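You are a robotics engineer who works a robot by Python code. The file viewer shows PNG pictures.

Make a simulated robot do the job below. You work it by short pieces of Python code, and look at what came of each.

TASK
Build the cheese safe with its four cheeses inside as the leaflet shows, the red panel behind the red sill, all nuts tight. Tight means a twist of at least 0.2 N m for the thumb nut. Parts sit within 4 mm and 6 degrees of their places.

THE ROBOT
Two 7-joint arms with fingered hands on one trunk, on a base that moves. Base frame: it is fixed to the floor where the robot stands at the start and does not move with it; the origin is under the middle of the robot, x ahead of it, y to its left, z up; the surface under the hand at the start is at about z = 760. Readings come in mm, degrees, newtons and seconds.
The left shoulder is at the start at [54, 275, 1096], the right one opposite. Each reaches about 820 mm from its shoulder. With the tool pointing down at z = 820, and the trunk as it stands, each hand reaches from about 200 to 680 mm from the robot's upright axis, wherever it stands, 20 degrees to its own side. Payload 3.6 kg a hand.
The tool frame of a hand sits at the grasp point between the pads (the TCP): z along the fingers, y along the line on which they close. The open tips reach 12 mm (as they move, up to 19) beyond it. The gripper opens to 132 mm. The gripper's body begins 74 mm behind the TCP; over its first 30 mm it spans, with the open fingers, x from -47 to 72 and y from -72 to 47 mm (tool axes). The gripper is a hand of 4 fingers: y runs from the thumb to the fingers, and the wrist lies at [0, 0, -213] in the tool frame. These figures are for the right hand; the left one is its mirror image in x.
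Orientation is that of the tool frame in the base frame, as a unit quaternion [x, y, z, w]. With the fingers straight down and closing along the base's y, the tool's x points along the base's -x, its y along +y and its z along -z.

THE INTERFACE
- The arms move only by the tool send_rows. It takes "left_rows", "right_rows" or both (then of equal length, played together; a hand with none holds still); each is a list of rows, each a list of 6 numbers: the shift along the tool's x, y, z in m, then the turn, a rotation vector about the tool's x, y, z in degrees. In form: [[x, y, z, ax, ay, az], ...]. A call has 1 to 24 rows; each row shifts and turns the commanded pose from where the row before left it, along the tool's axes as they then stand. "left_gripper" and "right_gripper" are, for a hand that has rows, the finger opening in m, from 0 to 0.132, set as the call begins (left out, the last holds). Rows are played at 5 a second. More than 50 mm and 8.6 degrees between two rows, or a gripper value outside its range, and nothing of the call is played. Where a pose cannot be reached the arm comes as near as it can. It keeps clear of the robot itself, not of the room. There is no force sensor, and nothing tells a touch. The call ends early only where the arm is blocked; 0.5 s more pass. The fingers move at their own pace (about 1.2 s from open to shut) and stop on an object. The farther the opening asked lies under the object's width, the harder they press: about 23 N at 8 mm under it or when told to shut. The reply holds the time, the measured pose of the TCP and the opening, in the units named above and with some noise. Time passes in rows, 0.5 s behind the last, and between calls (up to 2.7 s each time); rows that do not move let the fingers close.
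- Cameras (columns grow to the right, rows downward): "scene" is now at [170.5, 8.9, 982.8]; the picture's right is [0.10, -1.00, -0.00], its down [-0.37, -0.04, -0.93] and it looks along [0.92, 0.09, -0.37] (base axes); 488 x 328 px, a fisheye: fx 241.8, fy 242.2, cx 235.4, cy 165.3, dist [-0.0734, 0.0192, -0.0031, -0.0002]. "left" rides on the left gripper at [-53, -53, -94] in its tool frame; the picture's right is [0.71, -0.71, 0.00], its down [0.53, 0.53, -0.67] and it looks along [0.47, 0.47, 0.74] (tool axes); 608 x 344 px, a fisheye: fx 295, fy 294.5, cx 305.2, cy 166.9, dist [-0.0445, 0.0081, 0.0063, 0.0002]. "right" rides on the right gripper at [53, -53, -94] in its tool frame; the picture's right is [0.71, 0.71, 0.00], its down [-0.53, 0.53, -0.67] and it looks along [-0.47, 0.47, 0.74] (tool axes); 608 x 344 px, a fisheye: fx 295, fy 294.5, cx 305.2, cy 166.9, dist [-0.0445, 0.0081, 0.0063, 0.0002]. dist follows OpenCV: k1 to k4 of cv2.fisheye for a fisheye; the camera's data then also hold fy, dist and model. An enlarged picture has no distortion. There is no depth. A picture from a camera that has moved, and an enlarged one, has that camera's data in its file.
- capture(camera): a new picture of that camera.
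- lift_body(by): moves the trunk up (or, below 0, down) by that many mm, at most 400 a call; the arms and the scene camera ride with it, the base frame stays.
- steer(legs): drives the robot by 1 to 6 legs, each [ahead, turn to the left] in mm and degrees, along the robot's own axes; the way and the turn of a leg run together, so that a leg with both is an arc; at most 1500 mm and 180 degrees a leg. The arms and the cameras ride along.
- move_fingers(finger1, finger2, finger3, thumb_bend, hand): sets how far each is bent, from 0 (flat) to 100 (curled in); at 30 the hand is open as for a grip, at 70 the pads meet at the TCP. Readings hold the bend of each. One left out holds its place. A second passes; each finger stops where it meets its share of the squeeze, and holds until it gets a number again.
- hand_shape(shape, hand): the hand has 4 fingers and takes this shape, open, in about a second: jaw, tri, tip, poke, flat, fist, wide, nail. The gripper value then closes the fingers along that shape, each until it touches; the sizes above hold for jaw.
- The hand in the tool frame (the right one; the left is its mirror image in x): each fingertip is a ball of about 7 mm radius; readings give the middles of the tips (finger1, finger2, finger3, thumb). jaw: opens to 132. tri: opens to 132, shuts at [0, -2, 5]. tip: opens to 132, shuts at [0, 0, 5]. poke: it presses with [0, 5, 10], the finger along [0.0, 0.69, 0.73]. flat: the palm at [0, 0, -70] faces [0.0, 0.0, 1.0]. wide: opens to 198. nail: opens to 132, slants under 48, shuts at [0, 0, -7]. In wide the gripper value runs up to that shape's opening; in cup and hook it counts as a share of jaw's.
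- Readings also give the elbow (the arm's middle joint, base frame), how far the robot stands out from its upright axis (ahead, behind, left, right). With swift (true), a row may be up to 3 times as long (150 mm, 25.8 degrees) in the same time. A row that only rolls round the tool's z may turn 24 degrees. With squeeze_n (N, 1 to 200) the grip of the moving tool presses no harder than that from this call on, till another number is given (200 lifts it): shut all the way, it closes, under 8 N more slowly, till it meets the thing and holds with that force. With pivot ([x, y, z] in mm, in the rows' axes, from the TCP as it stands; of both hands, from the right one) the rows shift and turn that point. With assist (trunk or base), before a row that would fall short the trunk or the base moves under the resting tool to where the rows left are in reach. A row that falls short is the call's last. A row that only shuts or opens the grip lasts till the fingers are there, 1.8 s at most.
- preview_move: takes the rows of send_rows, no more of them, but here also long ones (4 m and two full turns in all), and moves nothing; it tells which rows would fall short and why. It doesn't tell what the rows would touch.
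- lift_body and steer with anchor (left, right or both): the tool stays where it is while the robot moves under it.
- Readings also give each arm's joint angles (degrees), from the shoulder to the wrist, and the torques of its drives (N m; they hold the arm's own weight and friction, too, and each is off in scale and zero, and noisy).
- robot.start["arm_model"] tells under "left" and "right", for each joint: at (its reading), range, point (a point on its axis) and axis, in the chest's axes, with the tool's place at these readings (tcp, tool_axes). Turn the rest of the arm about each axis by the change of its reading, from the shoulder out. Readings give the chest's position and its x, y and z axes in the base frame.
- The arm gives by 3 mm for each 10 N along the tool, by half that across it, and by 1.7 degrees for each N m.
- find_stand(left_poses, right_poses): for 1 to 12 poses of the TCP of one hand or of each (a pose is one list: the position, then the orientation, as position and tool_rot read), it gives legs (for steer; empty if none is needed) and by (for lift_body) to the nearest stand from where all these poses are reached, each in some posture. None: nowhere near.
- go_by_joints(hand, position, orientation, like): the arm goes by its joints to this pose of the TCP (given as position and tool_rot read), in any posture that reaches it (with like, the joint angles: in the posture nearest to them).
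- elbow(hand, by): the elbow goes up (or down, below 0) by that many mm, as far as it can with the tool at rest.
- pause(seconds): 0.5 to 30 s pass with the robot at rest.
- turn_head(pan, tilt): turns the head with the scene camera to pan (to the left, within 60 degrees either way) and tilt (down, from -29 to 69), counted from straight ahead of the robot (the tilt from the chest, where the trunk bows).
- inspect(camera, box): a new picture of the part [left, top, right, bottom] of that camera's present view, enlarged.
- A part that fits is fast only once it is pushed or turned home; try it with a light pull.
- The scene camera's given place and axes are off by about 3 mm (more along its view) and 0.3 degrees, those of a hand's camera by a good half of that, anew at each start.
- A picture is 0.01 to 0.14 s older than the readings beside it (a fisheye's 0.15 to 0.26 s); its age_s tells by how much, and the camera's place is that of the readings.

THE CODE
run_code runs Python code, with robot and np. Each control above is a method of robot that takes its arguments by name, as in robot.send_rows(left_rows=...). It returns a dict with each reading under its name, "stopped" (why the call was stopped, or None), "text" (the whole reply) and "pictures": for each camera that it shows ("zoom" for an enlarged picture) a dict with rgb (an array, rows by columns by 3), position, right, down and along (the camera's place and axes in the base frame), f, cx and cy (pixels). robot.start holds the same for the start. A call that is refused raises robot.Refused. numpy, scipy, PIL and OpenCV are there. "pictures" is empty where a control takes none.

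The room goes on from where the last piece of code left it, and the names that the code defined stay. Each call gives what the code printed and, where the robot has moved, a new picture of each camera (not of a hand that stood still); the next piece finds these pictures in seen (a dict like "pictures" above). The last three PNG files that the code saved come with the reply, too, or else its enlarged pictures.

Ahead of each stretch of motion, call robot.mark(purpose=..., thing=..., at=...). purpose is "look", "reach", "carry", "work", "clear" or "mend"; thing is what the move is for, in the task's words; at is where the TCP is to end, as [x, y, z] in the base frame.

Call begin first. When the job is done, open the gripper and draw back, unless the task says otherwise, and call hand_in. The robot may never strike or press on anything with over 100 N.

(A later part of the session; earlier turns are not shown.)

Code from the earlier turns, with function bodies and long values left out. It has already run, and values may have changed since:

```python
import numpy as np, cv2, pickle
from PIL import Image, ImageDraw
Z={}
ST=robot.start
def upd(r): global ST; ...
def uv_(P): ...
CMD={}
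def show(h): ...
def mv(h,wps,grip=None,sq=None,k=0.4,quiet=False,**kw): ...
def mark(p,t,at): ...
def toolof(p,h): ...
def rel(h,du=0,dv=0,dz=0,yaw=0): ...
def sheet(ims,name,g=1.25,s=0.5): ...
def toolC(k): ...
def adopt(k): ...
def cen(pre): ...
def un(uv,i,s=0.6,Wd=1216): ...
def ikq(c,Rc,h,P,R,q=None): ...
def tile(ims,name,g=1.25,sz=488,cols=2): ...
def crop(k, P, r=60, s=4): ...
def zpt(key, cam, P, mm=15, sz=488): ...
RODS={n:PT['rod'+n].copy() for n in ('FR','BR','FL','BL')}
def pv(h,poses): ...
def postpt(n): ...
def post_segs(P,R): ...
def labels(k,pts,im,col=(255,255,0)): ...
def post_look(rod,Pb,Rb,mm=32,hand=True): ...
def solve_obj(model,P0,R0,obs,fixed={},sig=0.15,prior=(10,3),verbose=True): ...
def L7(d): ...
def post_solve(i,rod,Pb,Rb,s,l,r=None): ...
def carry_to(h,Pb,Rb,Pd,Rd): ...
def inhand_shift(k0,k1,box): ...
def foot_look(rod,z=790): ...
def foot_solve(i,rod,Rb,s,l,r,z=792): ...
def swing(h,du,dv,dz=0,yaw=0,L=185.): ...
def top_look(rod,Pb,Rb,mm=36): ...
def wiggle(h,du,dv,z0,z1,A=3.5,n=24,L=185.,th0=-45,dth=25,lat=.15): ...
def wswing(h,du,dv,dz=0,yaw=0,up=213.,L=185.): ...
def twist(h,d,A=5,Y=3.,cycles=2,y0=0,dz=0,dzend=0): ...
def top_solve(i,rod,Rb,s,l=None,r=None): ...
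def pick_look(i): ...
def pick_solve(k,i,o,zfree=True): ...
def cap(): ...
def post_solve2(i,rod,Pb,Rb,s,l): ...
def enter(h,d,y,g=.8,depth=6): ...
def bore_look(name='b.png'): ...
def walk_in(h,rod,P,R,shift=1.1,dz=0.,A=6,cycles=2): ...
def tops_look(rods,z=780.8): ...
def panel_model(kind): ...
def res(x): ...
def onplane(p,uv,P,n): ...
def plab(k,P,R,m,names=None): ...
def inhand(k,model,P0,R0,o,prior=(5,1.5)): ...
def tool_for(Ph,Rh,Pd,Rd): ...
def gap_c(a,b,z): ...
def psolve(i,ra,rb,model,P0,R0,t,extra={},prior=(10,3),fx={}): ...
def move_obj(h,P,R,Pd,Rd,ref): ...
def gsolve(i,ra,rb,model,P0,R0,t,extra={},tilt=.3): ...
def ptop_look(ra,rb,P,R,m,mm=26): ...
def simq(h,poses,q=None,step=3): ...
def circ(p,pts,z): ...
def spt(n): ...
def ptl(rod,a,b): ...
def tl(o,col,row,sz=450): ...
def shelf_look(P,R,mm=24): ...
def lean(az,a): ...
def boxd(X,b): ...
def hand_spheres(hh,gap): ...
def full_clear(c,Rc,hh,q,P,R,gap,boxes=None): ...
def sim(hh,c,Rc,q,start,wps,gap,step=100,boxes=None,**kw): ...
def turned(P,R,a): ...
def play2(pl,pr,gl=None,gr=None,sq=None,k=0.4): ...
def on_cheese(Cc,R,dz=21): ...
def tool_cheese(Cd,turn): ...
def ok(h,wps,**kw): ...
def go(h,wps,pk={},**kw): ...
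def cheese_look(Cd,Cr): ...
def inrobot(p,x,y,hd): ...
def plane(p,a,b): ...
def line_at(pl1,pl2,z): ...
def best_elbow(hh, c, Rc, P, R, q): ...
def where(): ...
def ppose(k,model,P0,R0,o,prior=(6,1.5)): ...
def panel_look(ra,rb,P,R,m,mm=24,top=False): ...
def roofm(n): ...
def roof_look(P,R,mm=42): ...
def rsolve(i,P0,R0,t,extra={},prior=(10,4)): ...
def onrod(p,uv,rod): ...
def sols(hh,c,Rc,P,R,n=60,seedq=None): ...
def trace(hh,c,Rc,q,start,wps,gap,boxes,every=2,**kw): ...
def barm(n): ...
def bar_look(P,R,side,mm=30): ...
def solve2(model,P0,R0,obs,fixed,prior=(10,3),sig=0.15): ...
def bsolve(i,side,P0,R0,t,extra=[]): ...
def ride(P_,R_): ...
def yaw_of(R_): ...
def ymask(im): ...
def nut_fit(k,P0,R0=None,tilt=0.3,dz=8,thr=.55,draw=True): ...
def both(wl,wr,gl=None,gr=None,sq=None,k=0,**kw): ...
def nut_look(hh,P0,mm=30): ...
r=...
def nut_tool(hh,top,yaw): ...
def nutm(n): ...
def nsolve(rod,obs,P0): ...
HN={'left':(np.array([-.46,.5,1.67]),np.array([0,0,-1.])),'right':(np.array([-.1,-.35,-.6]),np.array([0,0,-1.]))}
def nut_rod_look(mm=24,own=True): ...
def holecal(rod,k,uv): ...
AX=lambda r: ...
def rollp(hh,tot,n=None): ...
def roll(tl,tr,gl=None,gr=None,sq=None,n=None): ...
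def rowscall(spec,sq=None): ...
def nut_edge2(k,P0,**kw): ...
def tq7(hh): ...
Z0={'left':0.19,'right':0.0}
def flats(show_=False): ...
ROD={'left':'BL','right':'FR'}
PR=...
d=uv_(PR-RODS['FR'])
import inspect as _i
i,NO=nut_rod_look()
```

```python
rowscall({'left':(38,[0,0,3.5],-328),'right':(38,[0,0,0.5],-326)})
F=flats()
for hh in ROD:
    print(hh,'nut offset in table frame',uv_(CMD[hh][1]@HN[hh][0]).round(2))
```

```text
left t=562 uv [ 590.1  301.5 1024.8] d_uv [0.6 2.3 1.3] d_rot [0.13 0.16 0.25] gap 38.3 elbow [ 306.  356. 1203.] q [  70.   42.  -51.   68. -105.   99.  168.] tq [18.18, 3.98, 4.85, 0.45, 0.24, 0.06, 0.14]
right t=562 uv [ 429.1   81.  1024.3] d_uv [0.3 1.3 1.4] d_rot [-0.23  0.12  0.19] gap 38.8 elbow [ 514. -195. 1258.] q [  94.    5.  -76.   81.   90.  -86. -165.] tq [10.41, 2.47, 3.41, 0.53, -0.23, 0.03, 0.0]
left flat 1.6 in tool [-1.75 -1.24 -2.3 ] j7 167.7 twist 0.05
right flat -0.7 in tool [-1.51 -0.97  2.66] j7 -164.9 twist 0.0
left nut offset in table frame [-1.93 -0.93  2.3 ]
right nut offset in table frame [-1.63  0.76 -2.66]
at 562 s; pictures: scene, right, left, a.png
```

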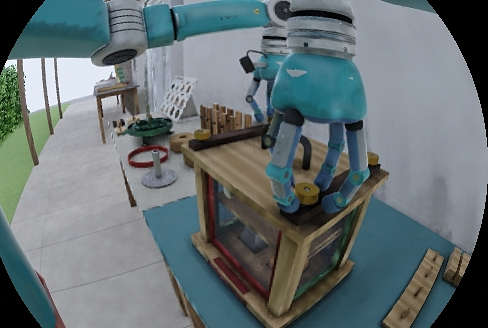

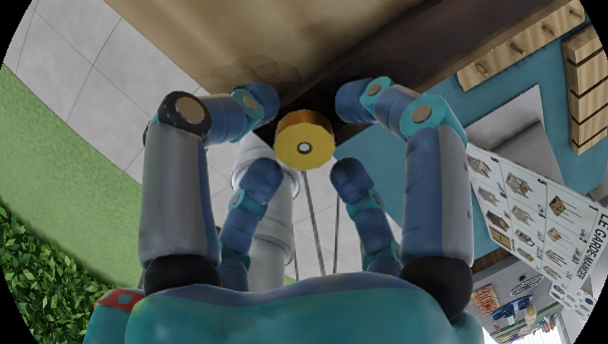

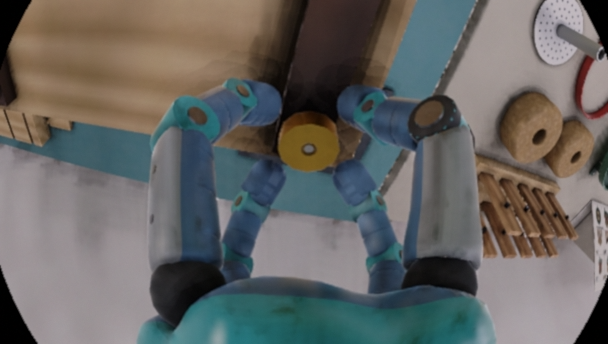

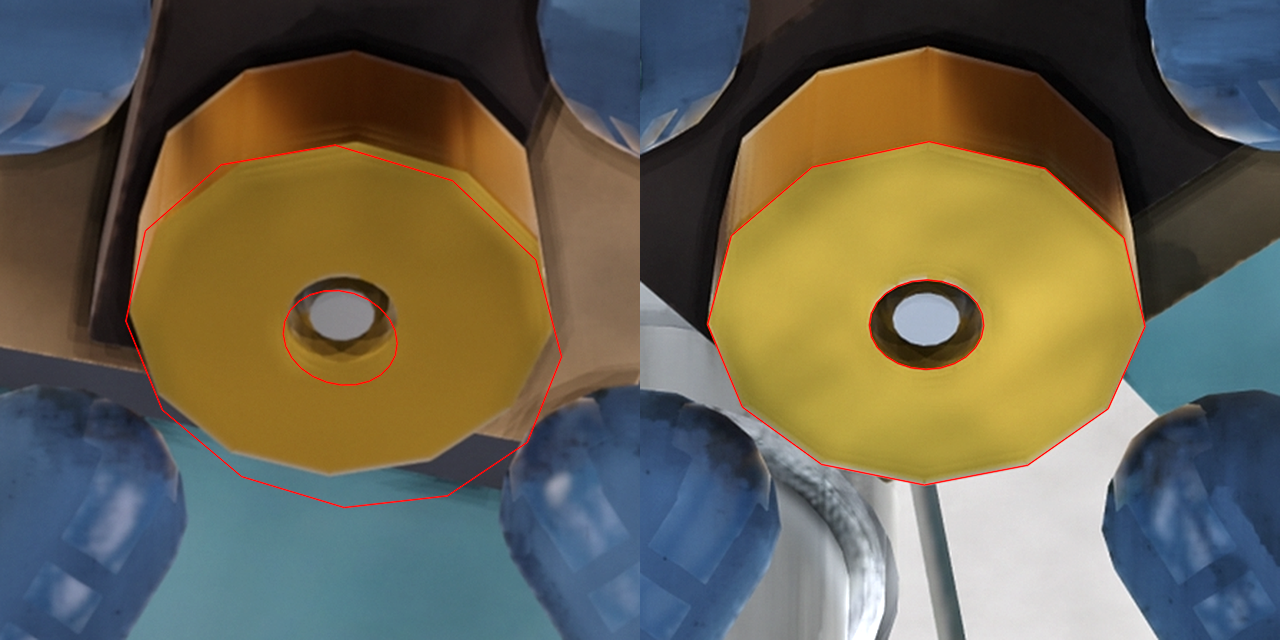

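```python
HN['left']=(np.array([0.,0.,2.0]),HN['left'][1])
F=flats(); F=flats()
for hh in ROD:
    print(hh,'nut offset in table frame',uv_(CMD[hh][1]@HN[hh][0]).round(2)); show(hh)
```

```text
left flat -3.2 in tool [-0.26  0.02  1.83] j7 167.7 twist 0.05
right flat -0.8 in tool [-1.55 -0.99  2.74] j7 -164.9 twist 0.0
left flat -3.3 in tool [-0.29 -0.01  1.8 ] j7 167.7 twist 0.05
right flat -0.9 in tool [-1.54 -1.    2.72] j7 -164.9 twist 0.0
left nut offset in table frame [-0.15 -0.25 -1.8 ]
left t=562 uv [ 590.1  301.5 1024.8] d_uv [0.6 2.3 1.3] d_rot [0.13 0.16 0.25] gap 38.3 elbow [ 306.  356. 1203.] q [  70.   42.  -51.   68. -105.   99.  168.] tq [18.18, 3.98, 4.85, 0.45, 0.24, 0.06, 0.14]
right nut offset in table frame [-1.66  0.78 -2.72]
right t=562 uv [ 429.1   81.  1024.3] d_uv [0.3 1.3 1.4] d_rot [-0.23  0.12  0.19] gap 38.8 elbow [ 514. -195. 1258.] q [  94.    5.  -76.   81.   90.  -86. -165.] tq [10.41, 2.47, 3.41, 0.53, -0.23, 0.03, 0.0]
at 562 s; pictures: a.png
```

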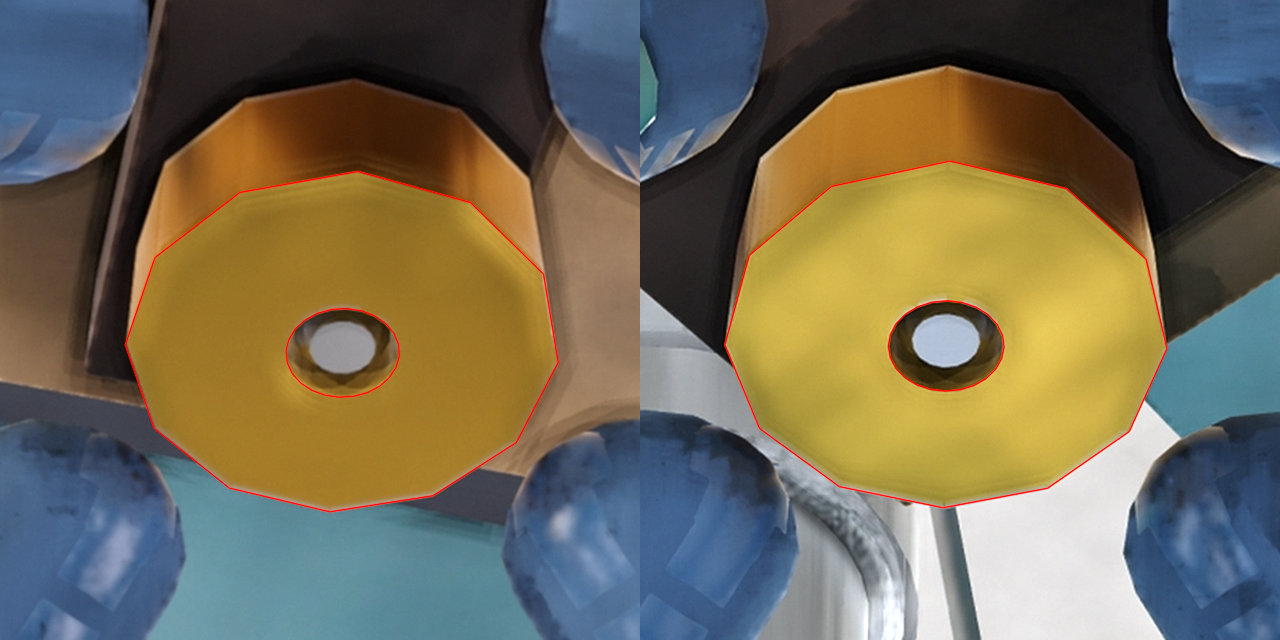

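```python
rowscall({'left':(0,None,328),'right':(0,None,326)},sq=17)
F=flats()
assert all(abs(tq7(hh)-Z0[hh])<0.12 for hh in ROD)
rowscall({'left':(38,None,-328),'right':(38,[-0.6,0.3,-1.0],-326)})
rowscall({'left':(0,None,328),'right':(0,None,326)},sq=18)
F=flats()
```

```text
left t=566 uv [ 590.2  300.2 1023.3] d_uv [ 0.7  1.  -0.2] d_rot [-0.18  0.25  0.22] gap 21.3 elbow [ 307.  361. 1234.] q [  76.   46.  -65.   68.  -94.   91. -159.] tq [21.93, 4.37, 7.17, -0.06, 0.16, -0.39, 0.21]
right t=566 uv [ 429.6   79.6 1020.9] d_uv [ 0.9 -0.1 -2. ] d_rot [-0.17  0.19 -0.3 ] gap 21.3 elbow [ 515. -194. 1265.] q [ 96.   6. -79.  81.  93. -84. 161.] tq [12.66, 2.47, 4.58, 0.07, -0.24, 0.49, 0.0]
left flat 3.4 in tool [-0.27  0.64  2.17] j7 -159.1 twist 0.02
right flat 8.1 in tool [-1.45 -0.19  1.06] j7 161.2 twist 0.0
left t=570 uv [ 589.6  299.5 1025.3] d_uv [0.  0.3 1.8] d_rot [ 0.17 -0.2   0.09] gap 36.8 elbow [ 307.  352. 1204.] q [  70.   42.  -52.   68. -105.   98.  168.] tq [18.18, 4.29, 5.53, 0.39, 0.35, 0.1, 0.15]
right t=570 uv [ 428.5   81.7 1022.9] d_uv [0.3 1.7 1. ] d_rot [0.   0.11 0.06] gap 38.0 elbow [ 515. -195. 1257.] q [  94.    5.  -77.   81.   90.  -85. -165.] tq [11.18, 2.44, 3.56, 1.18, -0.25, 0.03, 0.04]
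left t=575 uv [ 589.2  300.3 1022.6] d_uv [-0.3  1.2 -0.9] d_rot [-0.36 -0.07 -0.12] gap 19.6 elbow [ 305.  363. 1237.] q [  76.   46.  -66.   68.  -94.   90. -159.] tq [19.43, 5.56, 6.58, -0.51, -0.29, -0.37, 0.11]
right t=575 uv [ 426.1   81.5 1021.1] d_uv [-2.1  1.5 -0.8] d_rot [-0.39  0.13 -0.3 ] gap 20.8 elbow [ 512. -194. 1267.] q [ 96.   5. -79.  81.  93. -83. 161.] tq [12.15, 4.88, 3.51, -0.38, -0.52, -0.94, 0.05]
left flat 12.6 in tool [0.24 0.74 3.49] j7 -159.3 twist 0.08
right flat 11.7 in tool [-0.73  0.71  1.23] j7 161.4 twist 0.05
at 575 s; pictures: scene, right, left, a.png
```

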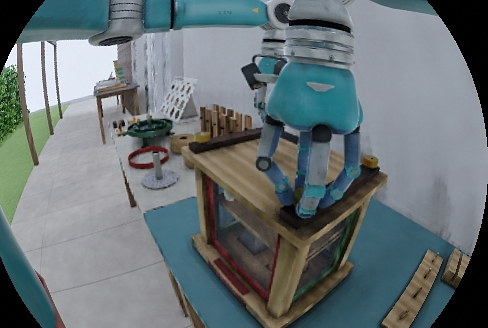

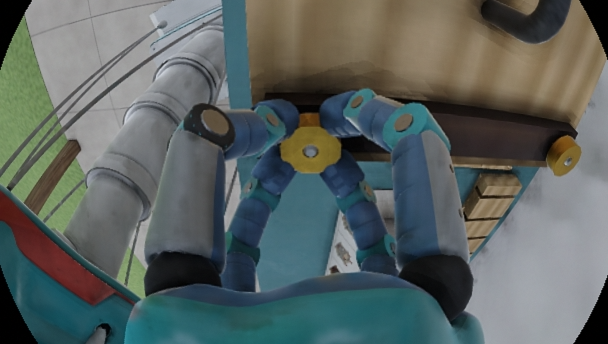

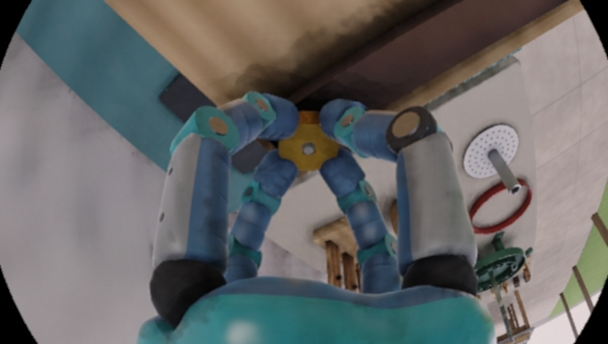

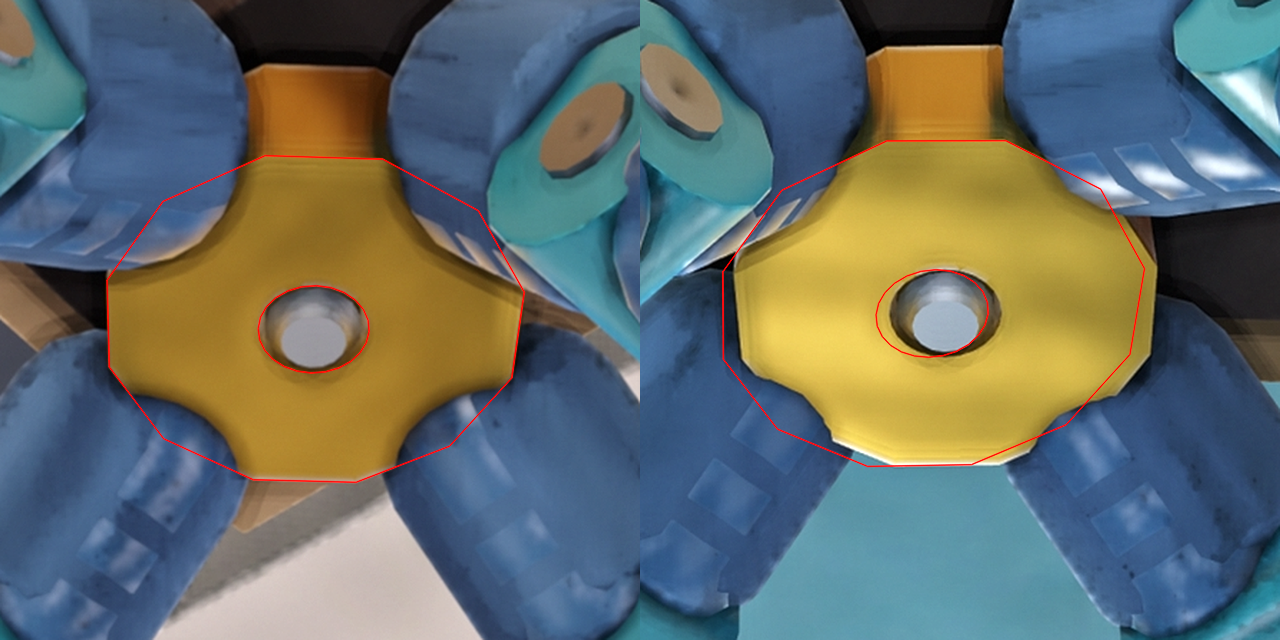

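```python
HN['right']=(np.array([0.,0.5,4.0]),HN['right'][1])
F=flats(); F=flats()
for hh in ROD:
    print(hh,'nut offset in table frame',uv_(CMD[hh][1]@HN[hh][0]).round(2)); show(hh); print(ST[hh+'_fingertips'],ST[hh+'_bend'])
```

```text
left flat 12.6 in tool [0.2  0.63 3.3 ] j7 -159.3 twist 0.08
right flat -7.5 in tool [0.6  0.66 1.82] j7 161.4 twist 0.05
left flat 12.7 in tool [0.15 0.6  3.23] j7 -159.3 twist 0.08
right flat -14.3 in tool [-0.13  1.27  1.14] j7 161.4 twist 0.05
left nut offset in table frame [ 0.58  0.18 -3.23]
left t=575 uv [ 589.2  300.3 1022.6] d_uv [-0.3  1.2 -0.9] d_rot [-0.36 -0.07 -0.12] gap 19.6 elbow [ 305.  363. 1237.] q [  76.   46.  -66.   68.  -94.   90. -159.] tq [19.43, 5.56, 6.58, -0.51, -0.29, -0.37, 0.11]
[[-16.9, 0.0, 3.6], [-0.5, 15.8, 4.7], [15.9, -0.9, 4.9], [0.3, -15.2, 4.7]] [65.0, 65.0, 65.0, 64.0]
right nut offset in table frame [ 0.76 -1.03 -1.14]
right t=575 uv [ 426.1   81.5 1021.1] d_uv [-2.1  1.5 -0.8] d_rot [-0.39  0.13 -0.3 ] gap 20.8 elbow [ 512. -194. 1267.] q [ 96.   5. -79.  81.  93. -83. 161.] tq [12.15, 4.88, 3.51, -0.38, -0.52, -0.94, 0.05]
[[16.9, -0.2, 4.8], [-0.6, 16.8, 4.4], [-14.2, 0.1, 4.2], [0.6, -14.1, 5.3]] [65.0, 64.0, 66.0, 65.0]
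at 575 s; pictures: a.png
```

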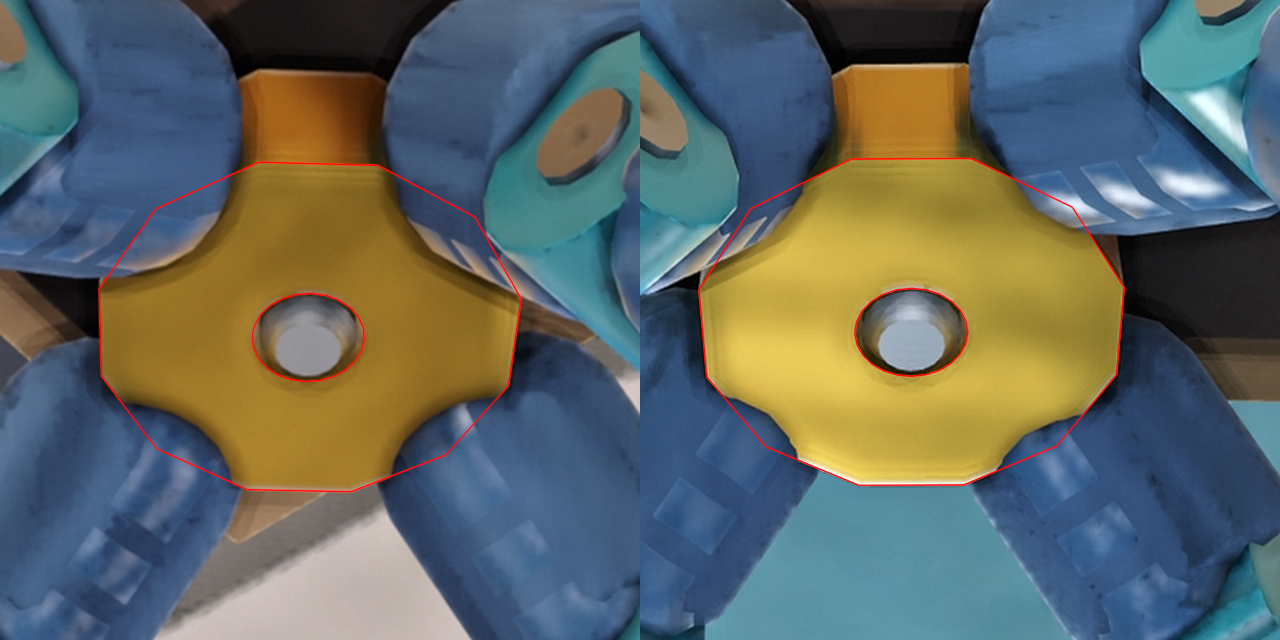

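```python
rowscall({'left':(38,[0,0,-1.0],-328),'right':(38,None,-326)})
HN['right']=(np.array([-1.,-0.5,3.0]),HN['right'][1]); HN['left']=(np.array([0.,0.,2.5]),HN['left'][1])
F=flats()
for hh in ROD:
    print(hh,'nut offset in table frame',uv_(CMD[hh][1]@HN[hh][0]).round(2))
```

```text
left t=579 uv [ 590.2  299.9 1022.5] d_uv [ 0.7  0.7 -0. ] d_rot [-0.03 -0.04  0.34] gap 38.5 elbow [ 307.  353. 1204.] q [  70.   42.  -52.   68. -105.   98.  168.] tq [17.99, 4.28, 5.31, 0.38, 0.2, 0.05, 0.13]
right t=579 uv [ 429.5   81.5 1022.6] d_uv [1.3 1.5 0.7] d_rot [-0.23  0.    0.06] gap 37.2 elbow [ 517. -196. 1260.] q [  94.    5.  -76.   81.   90.  -86. -165.] tq [10.53, 2.61, 3.2, 1.07, -0.28, 0.09, -0.03]
left flat -12.8 in tool [-0.12  0.61  2.97] j7 167.9 twist 0.06
right flat -6.6 in tool [-1.5  -1.06  3.45] j7 -164.9 twist 0.03
left nut offset in table frame [ 0.47 -0.4  -2.97]
right nut offset in table frame [-1.63  0.84 -3.45]
at 579 s; pictures: scene, right, left, a.png
```

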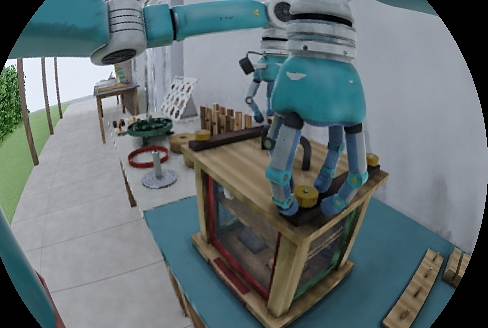

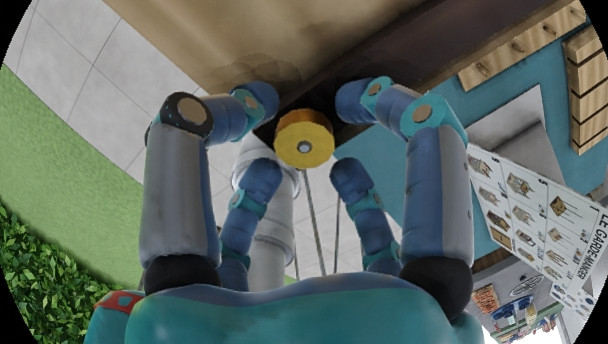

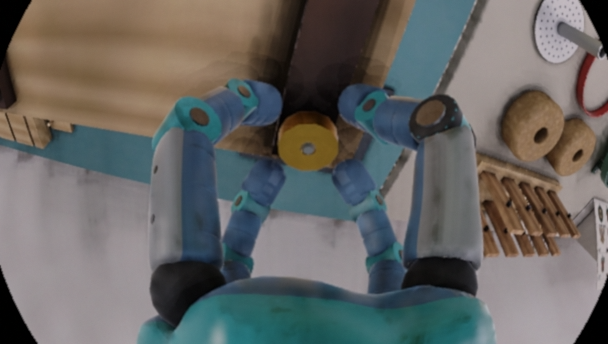

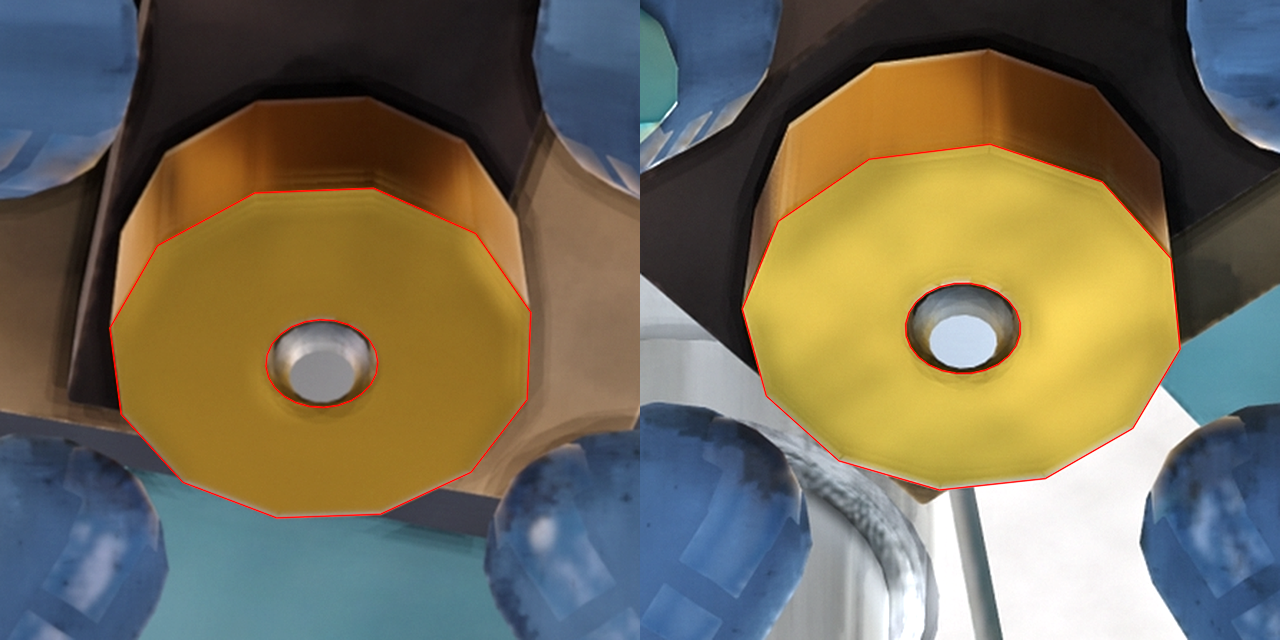

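```python
rowscall({'left':(0,None,200),'right':(0,[0,0,-0.7],200)},sq=22)
F=flats()
```

```text
left t=583 uv [ 589.1  300.1 1022.5] d_uv [-0.5  0.9 -0. ] d_rot [-0.08  0.21 -0.02] gap 22.3 elbow [ 308.  359. 1224.] q [ 74.  44. -61.  68. -98.  94. -32.] tq [20.28, 4.92, 6.52, 0.05, -0.02, -0.27, 0.11]
right t=583 uv [ 429.5   81.7 1021.3] d_uv [1.3 1.6 0.1] d_rot [ 0.25  0.07 -0.18] gap 22.6 elbow [ 512. -196. 1261.] q [ 95.   5. -77.  82.  91. -85.  35.] tq [11.27, 3.81, 3.16, -0.1, -0.35, -1.16, 0.06]
left flat 7.5 in tool [ 0.66 -0.2   2.38] j7 -31.7 twist 0.08
right flat -2.4 in tool [-1.06 -1.05  1.8 ] j7 35.4 twist 0.06
at 583 s; pictures: scene, right, left, a.png
```

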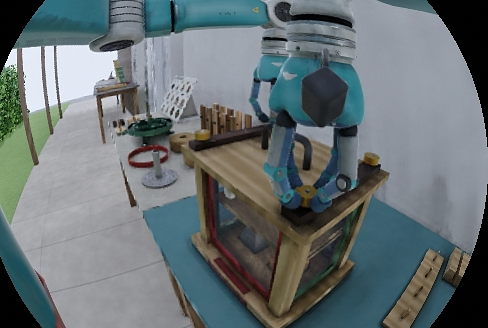

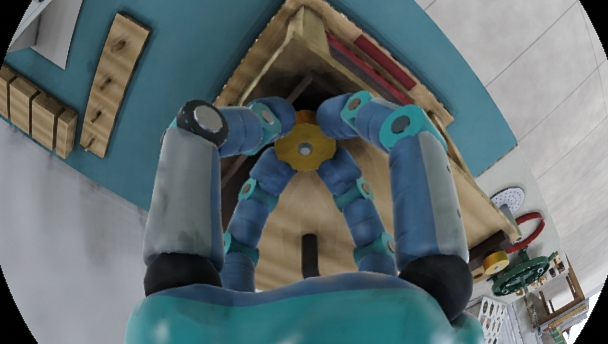

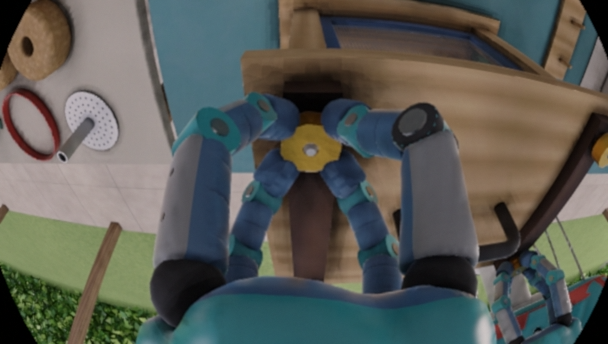

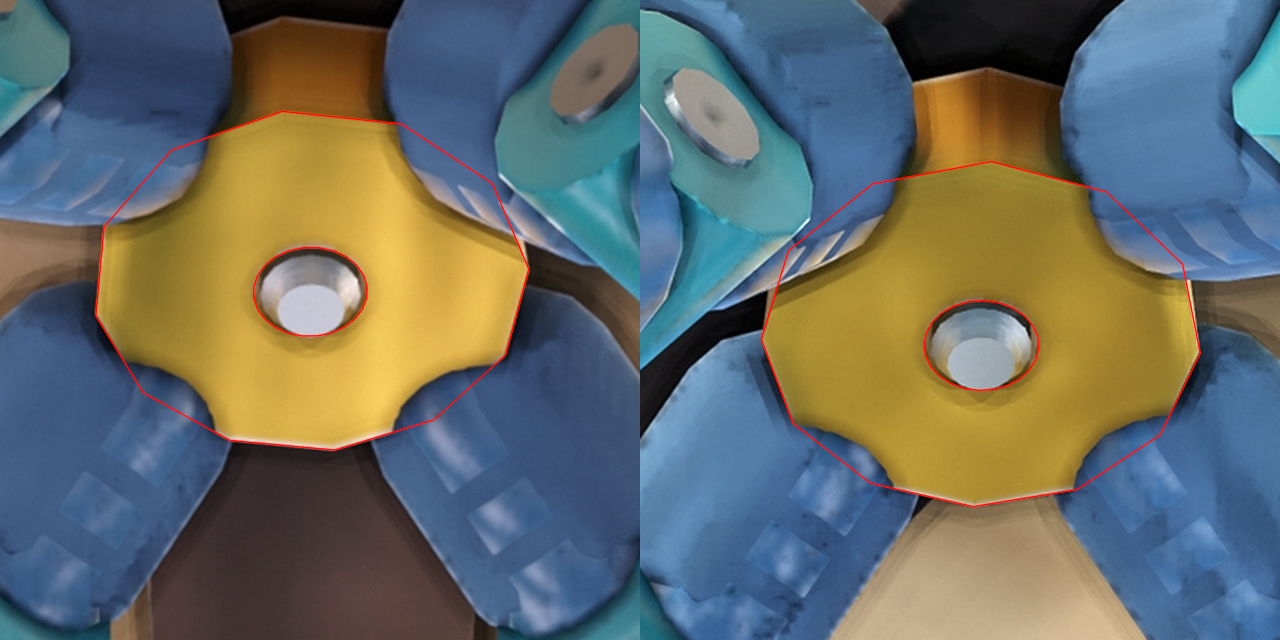

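```python
roll(70,70)
F=flats()
```

```text
left t=584 uv [ 591.5  300.3 1023.8] d_uv [2.  1.2 1.3] d_rot [-0.16  0.13  0.64] gap 22.9 elbow [ 307.  359. 1233.] q [  75.   45.  -64.   68.  -96.   92. -101.] tq [18.77, 4.6, 6.37, -0.07, 0.37, 0.46, -0.11]
right t=584 uv [ 430.2   81.3 1021.5] d_uv [2.  1.3 0.3] d_rot [0.   0.   0.55] gap 22.5 elbow [ 516. -195. 1266.] q [ 95.   5. -78.  82.  92. -84. 105.] tq [10.96, 2.35, 3.59, 0.84, 0.15, -0.47, 0.3]
left flat 11.3 in tool [ 0.34 -0.98  3.02] j7 -100.8 twist 0.3
right flat 13.2 in tool [-1.07 -0.87  2.37] j7 104.9 twist 0.3
at 584 s; pictures: scene, right, left, a.png
```

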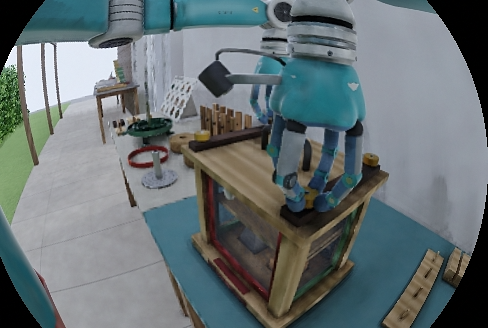

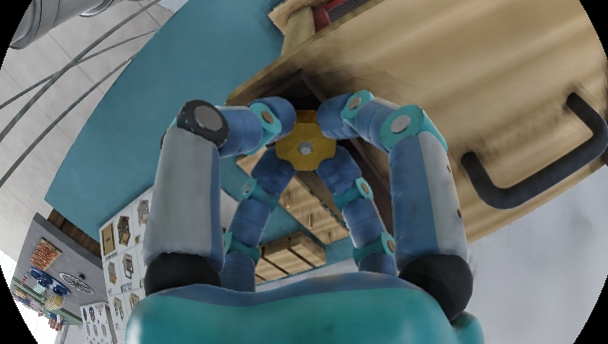

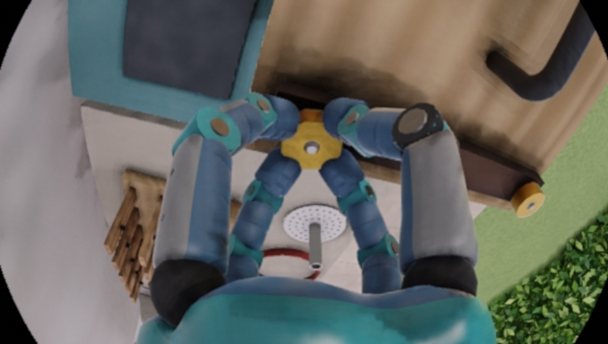

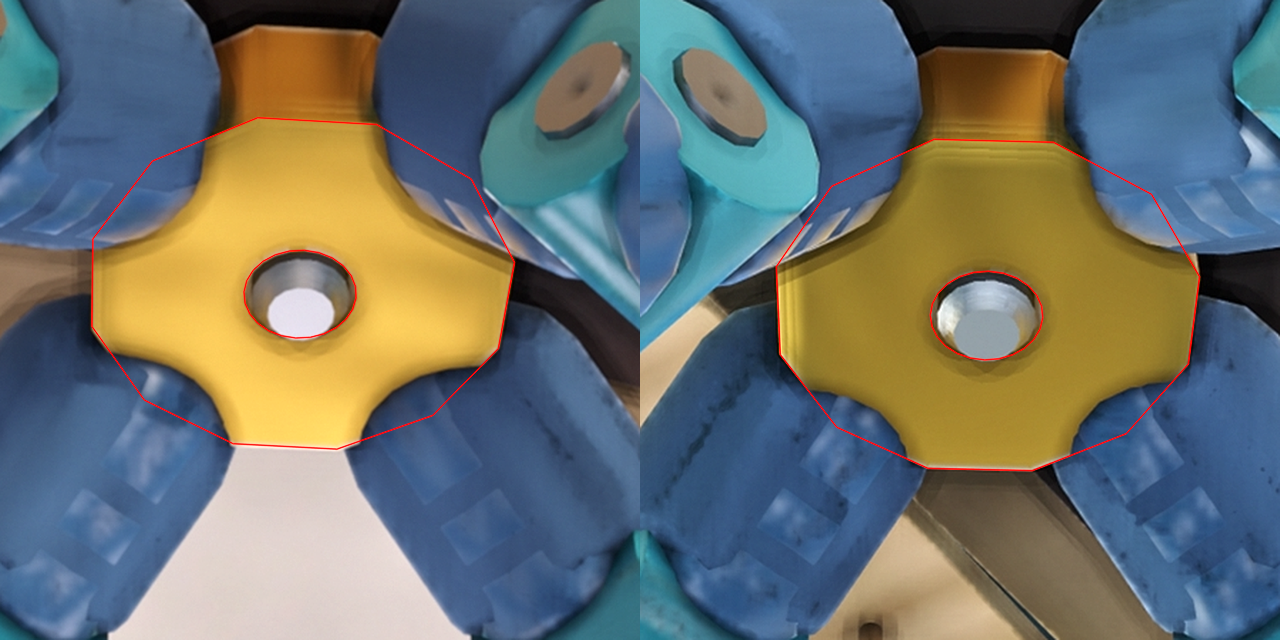

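```python
rowscall({'left':(0,None,24),'right':(0,None,28)},sq=30)
F=flats()
T=[]
for _ in range(6):
    upd(robot.capture(camera='scene')); T.append([tq7('left'),tq7('right')])
print(T)
```

```text
left t=585 uv [ 591.6  300.  1023.8] d_uv [2.1 0.8 1.3] d_rot [-0.11  0.18  0.96] gap 23.2 elbow [ 306.  362. 1236.] q [  76.   45.  -64.   68.  -95.   92. -124.] tq [19.72, 4.05, 6.14, 0.16, 0.45, 0.49, -0.46]
right t=585 uv [ 430.1   81.  1021.6] d_uv [1.9 1.  0.4] d_rot [0.1  0.06 1.08] gap 22.5 elbow [ 513. -194. 1266.] q [ 95.   5. -78.  82.  92. -84. 132.] tq [10.29, 2.42, 3.62, 1.09, 0.28, -0.19, 0.46]
left flat -11.7 in tool [-0.1  -0.81  2.93] j7 -124.3 twist 0.65
right flat -10.8 in tool [-0.99 -0.78  2.43] j7 132.3 twist 0.46
[[-0.46, 0.46], [-0.46, 0.46], [-0.46, 0.46], [-0.46, 0.46], [-0.46, 0.46], [-0.46, 0.46]]
at 585 s; pictures: scene, right, left, a.png
```

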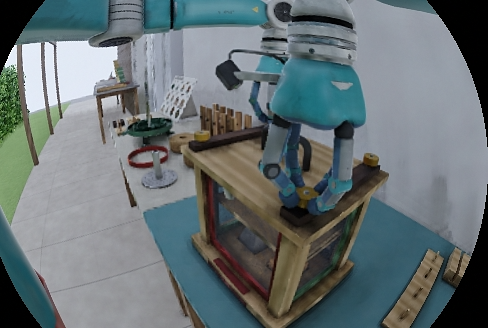

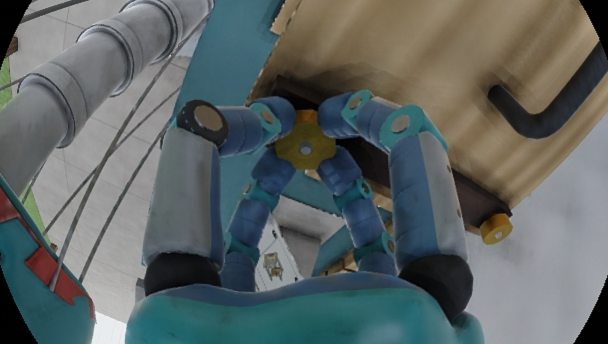

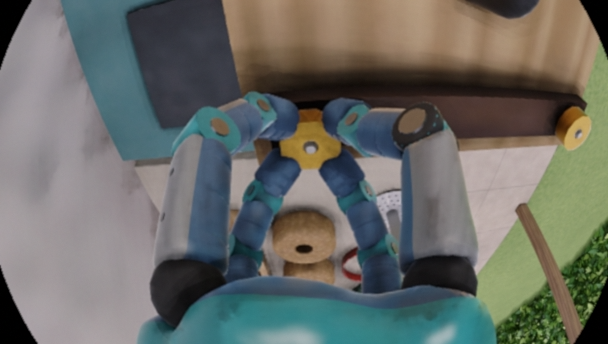

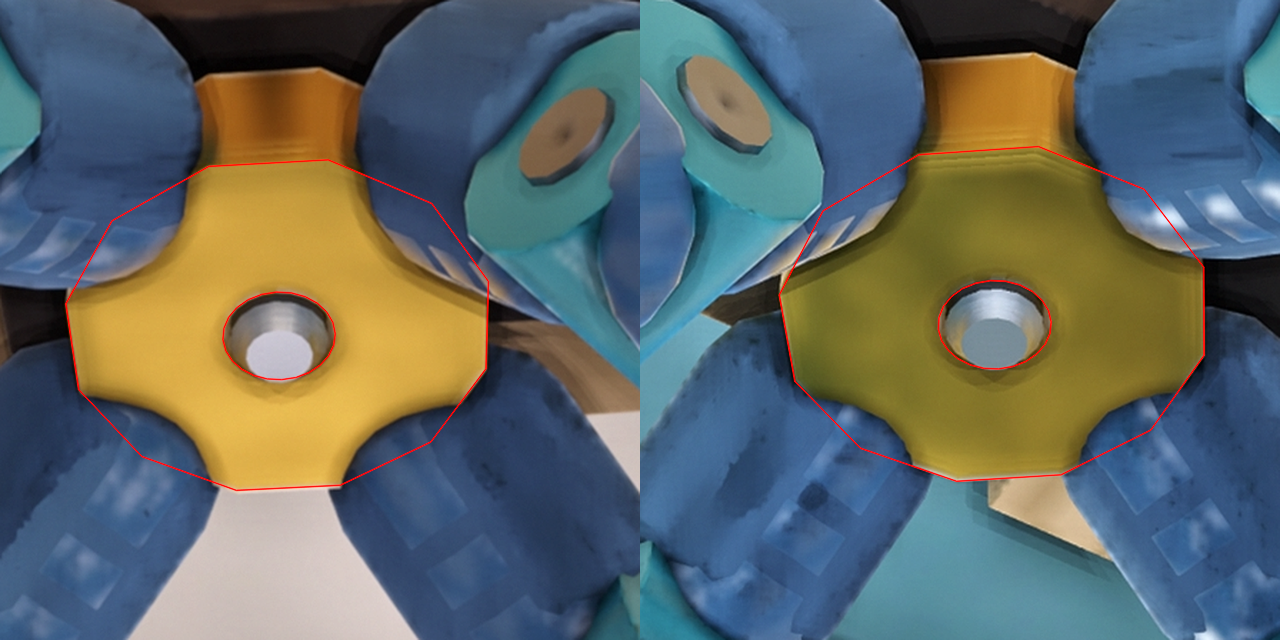

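```python
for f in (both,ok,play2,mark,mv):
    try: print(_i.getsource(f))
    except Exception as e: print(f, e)
for hh in ROD: print(hh, uv_(CMD[hh][0]).round(1), yaw_of(CMD[hh][1]))
wl=[rel('left',0,0,30),rel('left',-15,20,60),rel('left',-130,130,70)]
wr=[rel('right',0,0,30),rel('right',0,-20,60),rel('right',15,-150,65)]
print(ok('left',wl),ok('right',wr))
```

```text
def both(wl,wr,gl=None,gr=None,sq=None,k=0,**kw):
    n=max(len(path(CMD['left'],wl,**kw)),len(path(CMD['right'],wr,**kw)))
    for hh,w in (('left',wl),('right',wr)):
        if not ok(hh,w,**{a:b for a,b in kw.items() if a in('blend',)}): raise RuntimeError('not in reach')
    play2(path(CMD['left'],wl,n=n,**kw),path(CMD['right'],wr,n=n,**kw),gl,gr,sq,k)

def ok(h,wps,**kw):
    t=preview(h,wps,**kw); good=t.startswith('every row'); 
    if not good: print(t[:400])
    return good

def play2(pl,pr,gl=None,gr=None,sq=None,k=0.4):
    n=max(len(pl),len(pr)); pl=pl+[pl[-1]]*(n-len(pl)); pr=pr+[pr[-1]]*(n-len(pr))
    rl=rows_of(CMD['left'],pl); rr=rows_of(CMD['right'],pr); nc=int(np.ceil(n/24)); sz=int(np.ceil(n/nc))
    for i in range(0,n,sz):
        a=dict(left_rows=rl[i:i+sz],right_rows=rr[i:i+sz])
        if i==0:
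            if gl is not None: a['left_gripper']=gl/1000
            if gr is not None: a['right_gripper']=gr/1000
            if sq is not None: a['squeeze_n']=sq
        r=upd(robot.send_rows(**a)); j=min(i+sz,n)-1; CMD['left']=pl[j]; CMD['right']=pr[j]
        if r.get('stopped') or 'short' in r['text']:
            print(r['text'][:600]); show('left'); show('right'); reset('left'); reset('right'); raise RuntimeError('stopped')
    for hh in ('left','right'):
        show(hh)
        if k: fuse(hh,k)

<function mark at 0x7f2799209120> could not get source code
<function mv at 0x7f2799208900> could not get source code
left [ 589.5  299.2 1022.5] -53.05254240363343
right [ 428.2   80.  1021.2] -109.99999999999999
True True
at 585 s; pictures: scene
```

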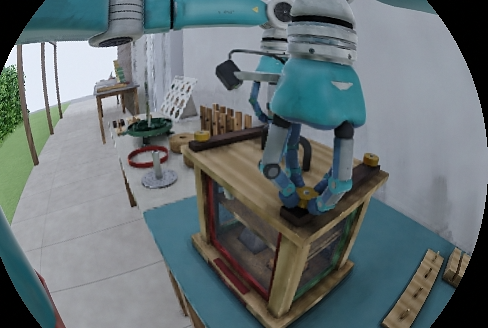

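```python
mark('clear','thumb nuts',wr[-1][0])
rowscall({'left':(40,None,0),'right':(40,None,0)})
both(wl,wr,k=0)
```

```text
left t=587 uv [ 588.7  299.4 1023.5] d_uv [-0.8  0.2  1. ] d_rot [-0.01  0.12  0.24] gap 39.4 elbow [ 306.  362. 1236.] q [  76.   45.  -65.   68.  -95.   92. -125.] tq [17.52, 4.12, 5.48, -0.32, 0.26, 0.0, 0.19]
right t=587 uv [ 428.4   80.7 1023.4] d_uv [0.2 0.7 2.2] d_rot [0.04 0.16 0.02] gap 40.0 elbow [ 513. -194. 1266.] q [ 95.   5. -78.  82.  92. -84. 133.] tq [10.92, 2.78, 3.36, 0.61, -0.22, 0.0, -0.01]
left t=589 uv [ 457.7  430.9 1093.2] d_uv [-1.9  1.7  0.7] d_rot [-0.13 -0.07  0.24] gap 39.3 elbow [ 167.  442. 1281.] q [  68.   75.  -58.   87.  -87.   94. -135.] tq [14.54, 5.05, 5.75, -1.14, 0.19, 0.08, 0.19]
right t=589 uv [ 443.4  -69.1 1086.7] d_uv [0.2 0.9 0.5] d_rot [0.04 0.16 0.02] gap 39.9 elbow [ 571. -327. 1303.] q [ 91.  32. -72. 117.  96. -89. 142.] tq [10.87, 1.54, 3.35, -0.08, -0.15, -0.11, -0.03]
at 589 s; pictures: scene, right, left
```

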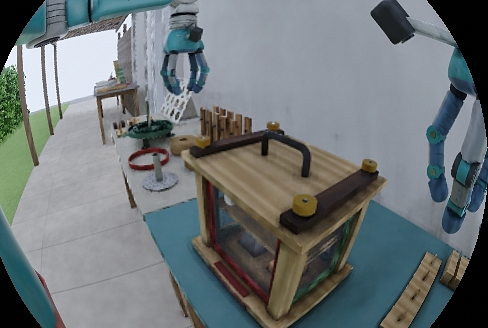

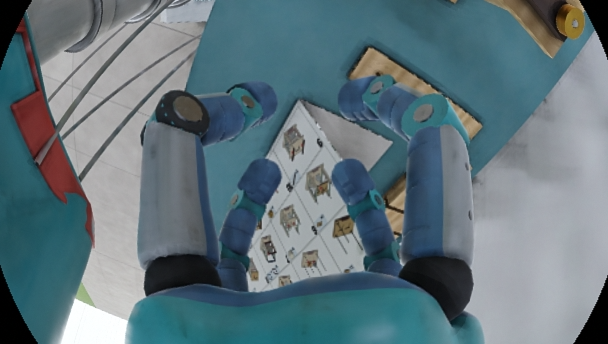

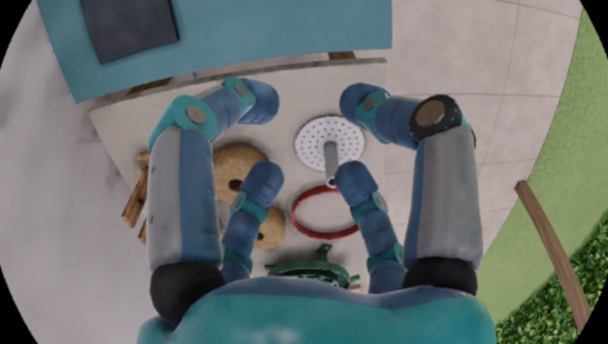

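```python
ims=[]
for nm in ('FL','BL','FR','BR'):
    k=zpt('fin'+nm,'scene',RODS[nm]-[0,0,10],32,480); ims.append(labels(k,{'tip':RODS[nm],'base':RODS[nm]-[0,0,16.3]},Z[k]['rgb'].copy(),(255,0,255)))
tile(ims,'a.png',1.3,480,2)
r=robot.inspect(camera='scene',box=[165,105,400,328])
from PIL import Image
Image.fromarray(r['pictures']['zoom']['rgb']).save('b.png')
r=robot.inspect(camera='scene',box=[185,165,300,320])
Image.fromarray(r['pictures']['zoom']['rgb']).save('c.png')
```

```text
Traceback (most recent call last):
  File "code382", line 4, in <module>
    k=zpt('fin'+nm,'scene',RODS[nm]-[0,0,10],32,480); ims.append(labels(k,{'tip':RODS[nm],'base':RODS[nm]-[0,0,16.3]},Z[k]['rgb'].copy(),(255,0,255)))
  File "code58", line 19, in zpt
    Z[key]=crop(key,P,rr,sz/(2*rr)); return key
           ~~~~^^^^^^^^^^^^^^^^^^^^
  File "code58", line 10, in crop
    p=Z[k]; u,v=proj(C(k),P)[0]; u0=int(round(u))-r; v0=int(round(v))-r
                     ~^^^
KeyError: 'f'
at 589 s; pictures: 1887_zoom.png
```

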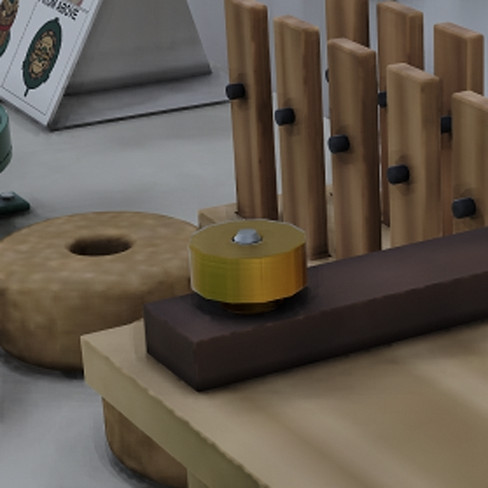

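```python
ims=[]
for nm in ('FL','BL','FR','BR'):
    k=zpt('s999'+nm,'scene',RODS[nm]-[0,0,10],32,480); ims.append(labels(k,{'tip':RODS[nm],'base':RODS[nm]-[0,0,16.3]},Z[k]['rgb'].copy(),(255,0,255)))
tile(ims,'a.png',1.3,480,2)
from PIL import Image
r=robot.inspect(camera='scene',box=[165,105,400,328])
Image.fromarray(r['pictures']['zoom']['rgb']).resize((976,926),Image.LANCZOS).save('b.png')
r=robot.inspect(camera='scene',box=[185,165,300,320])
im=Image.fromarray(r['pictures']['zoom']['rgb']); im.resize((im.width*2,im.height*2),Image.LANCZOS).save('c.png')
```

```text
at 589 s; pictures: a.png, b.png, c.png
```

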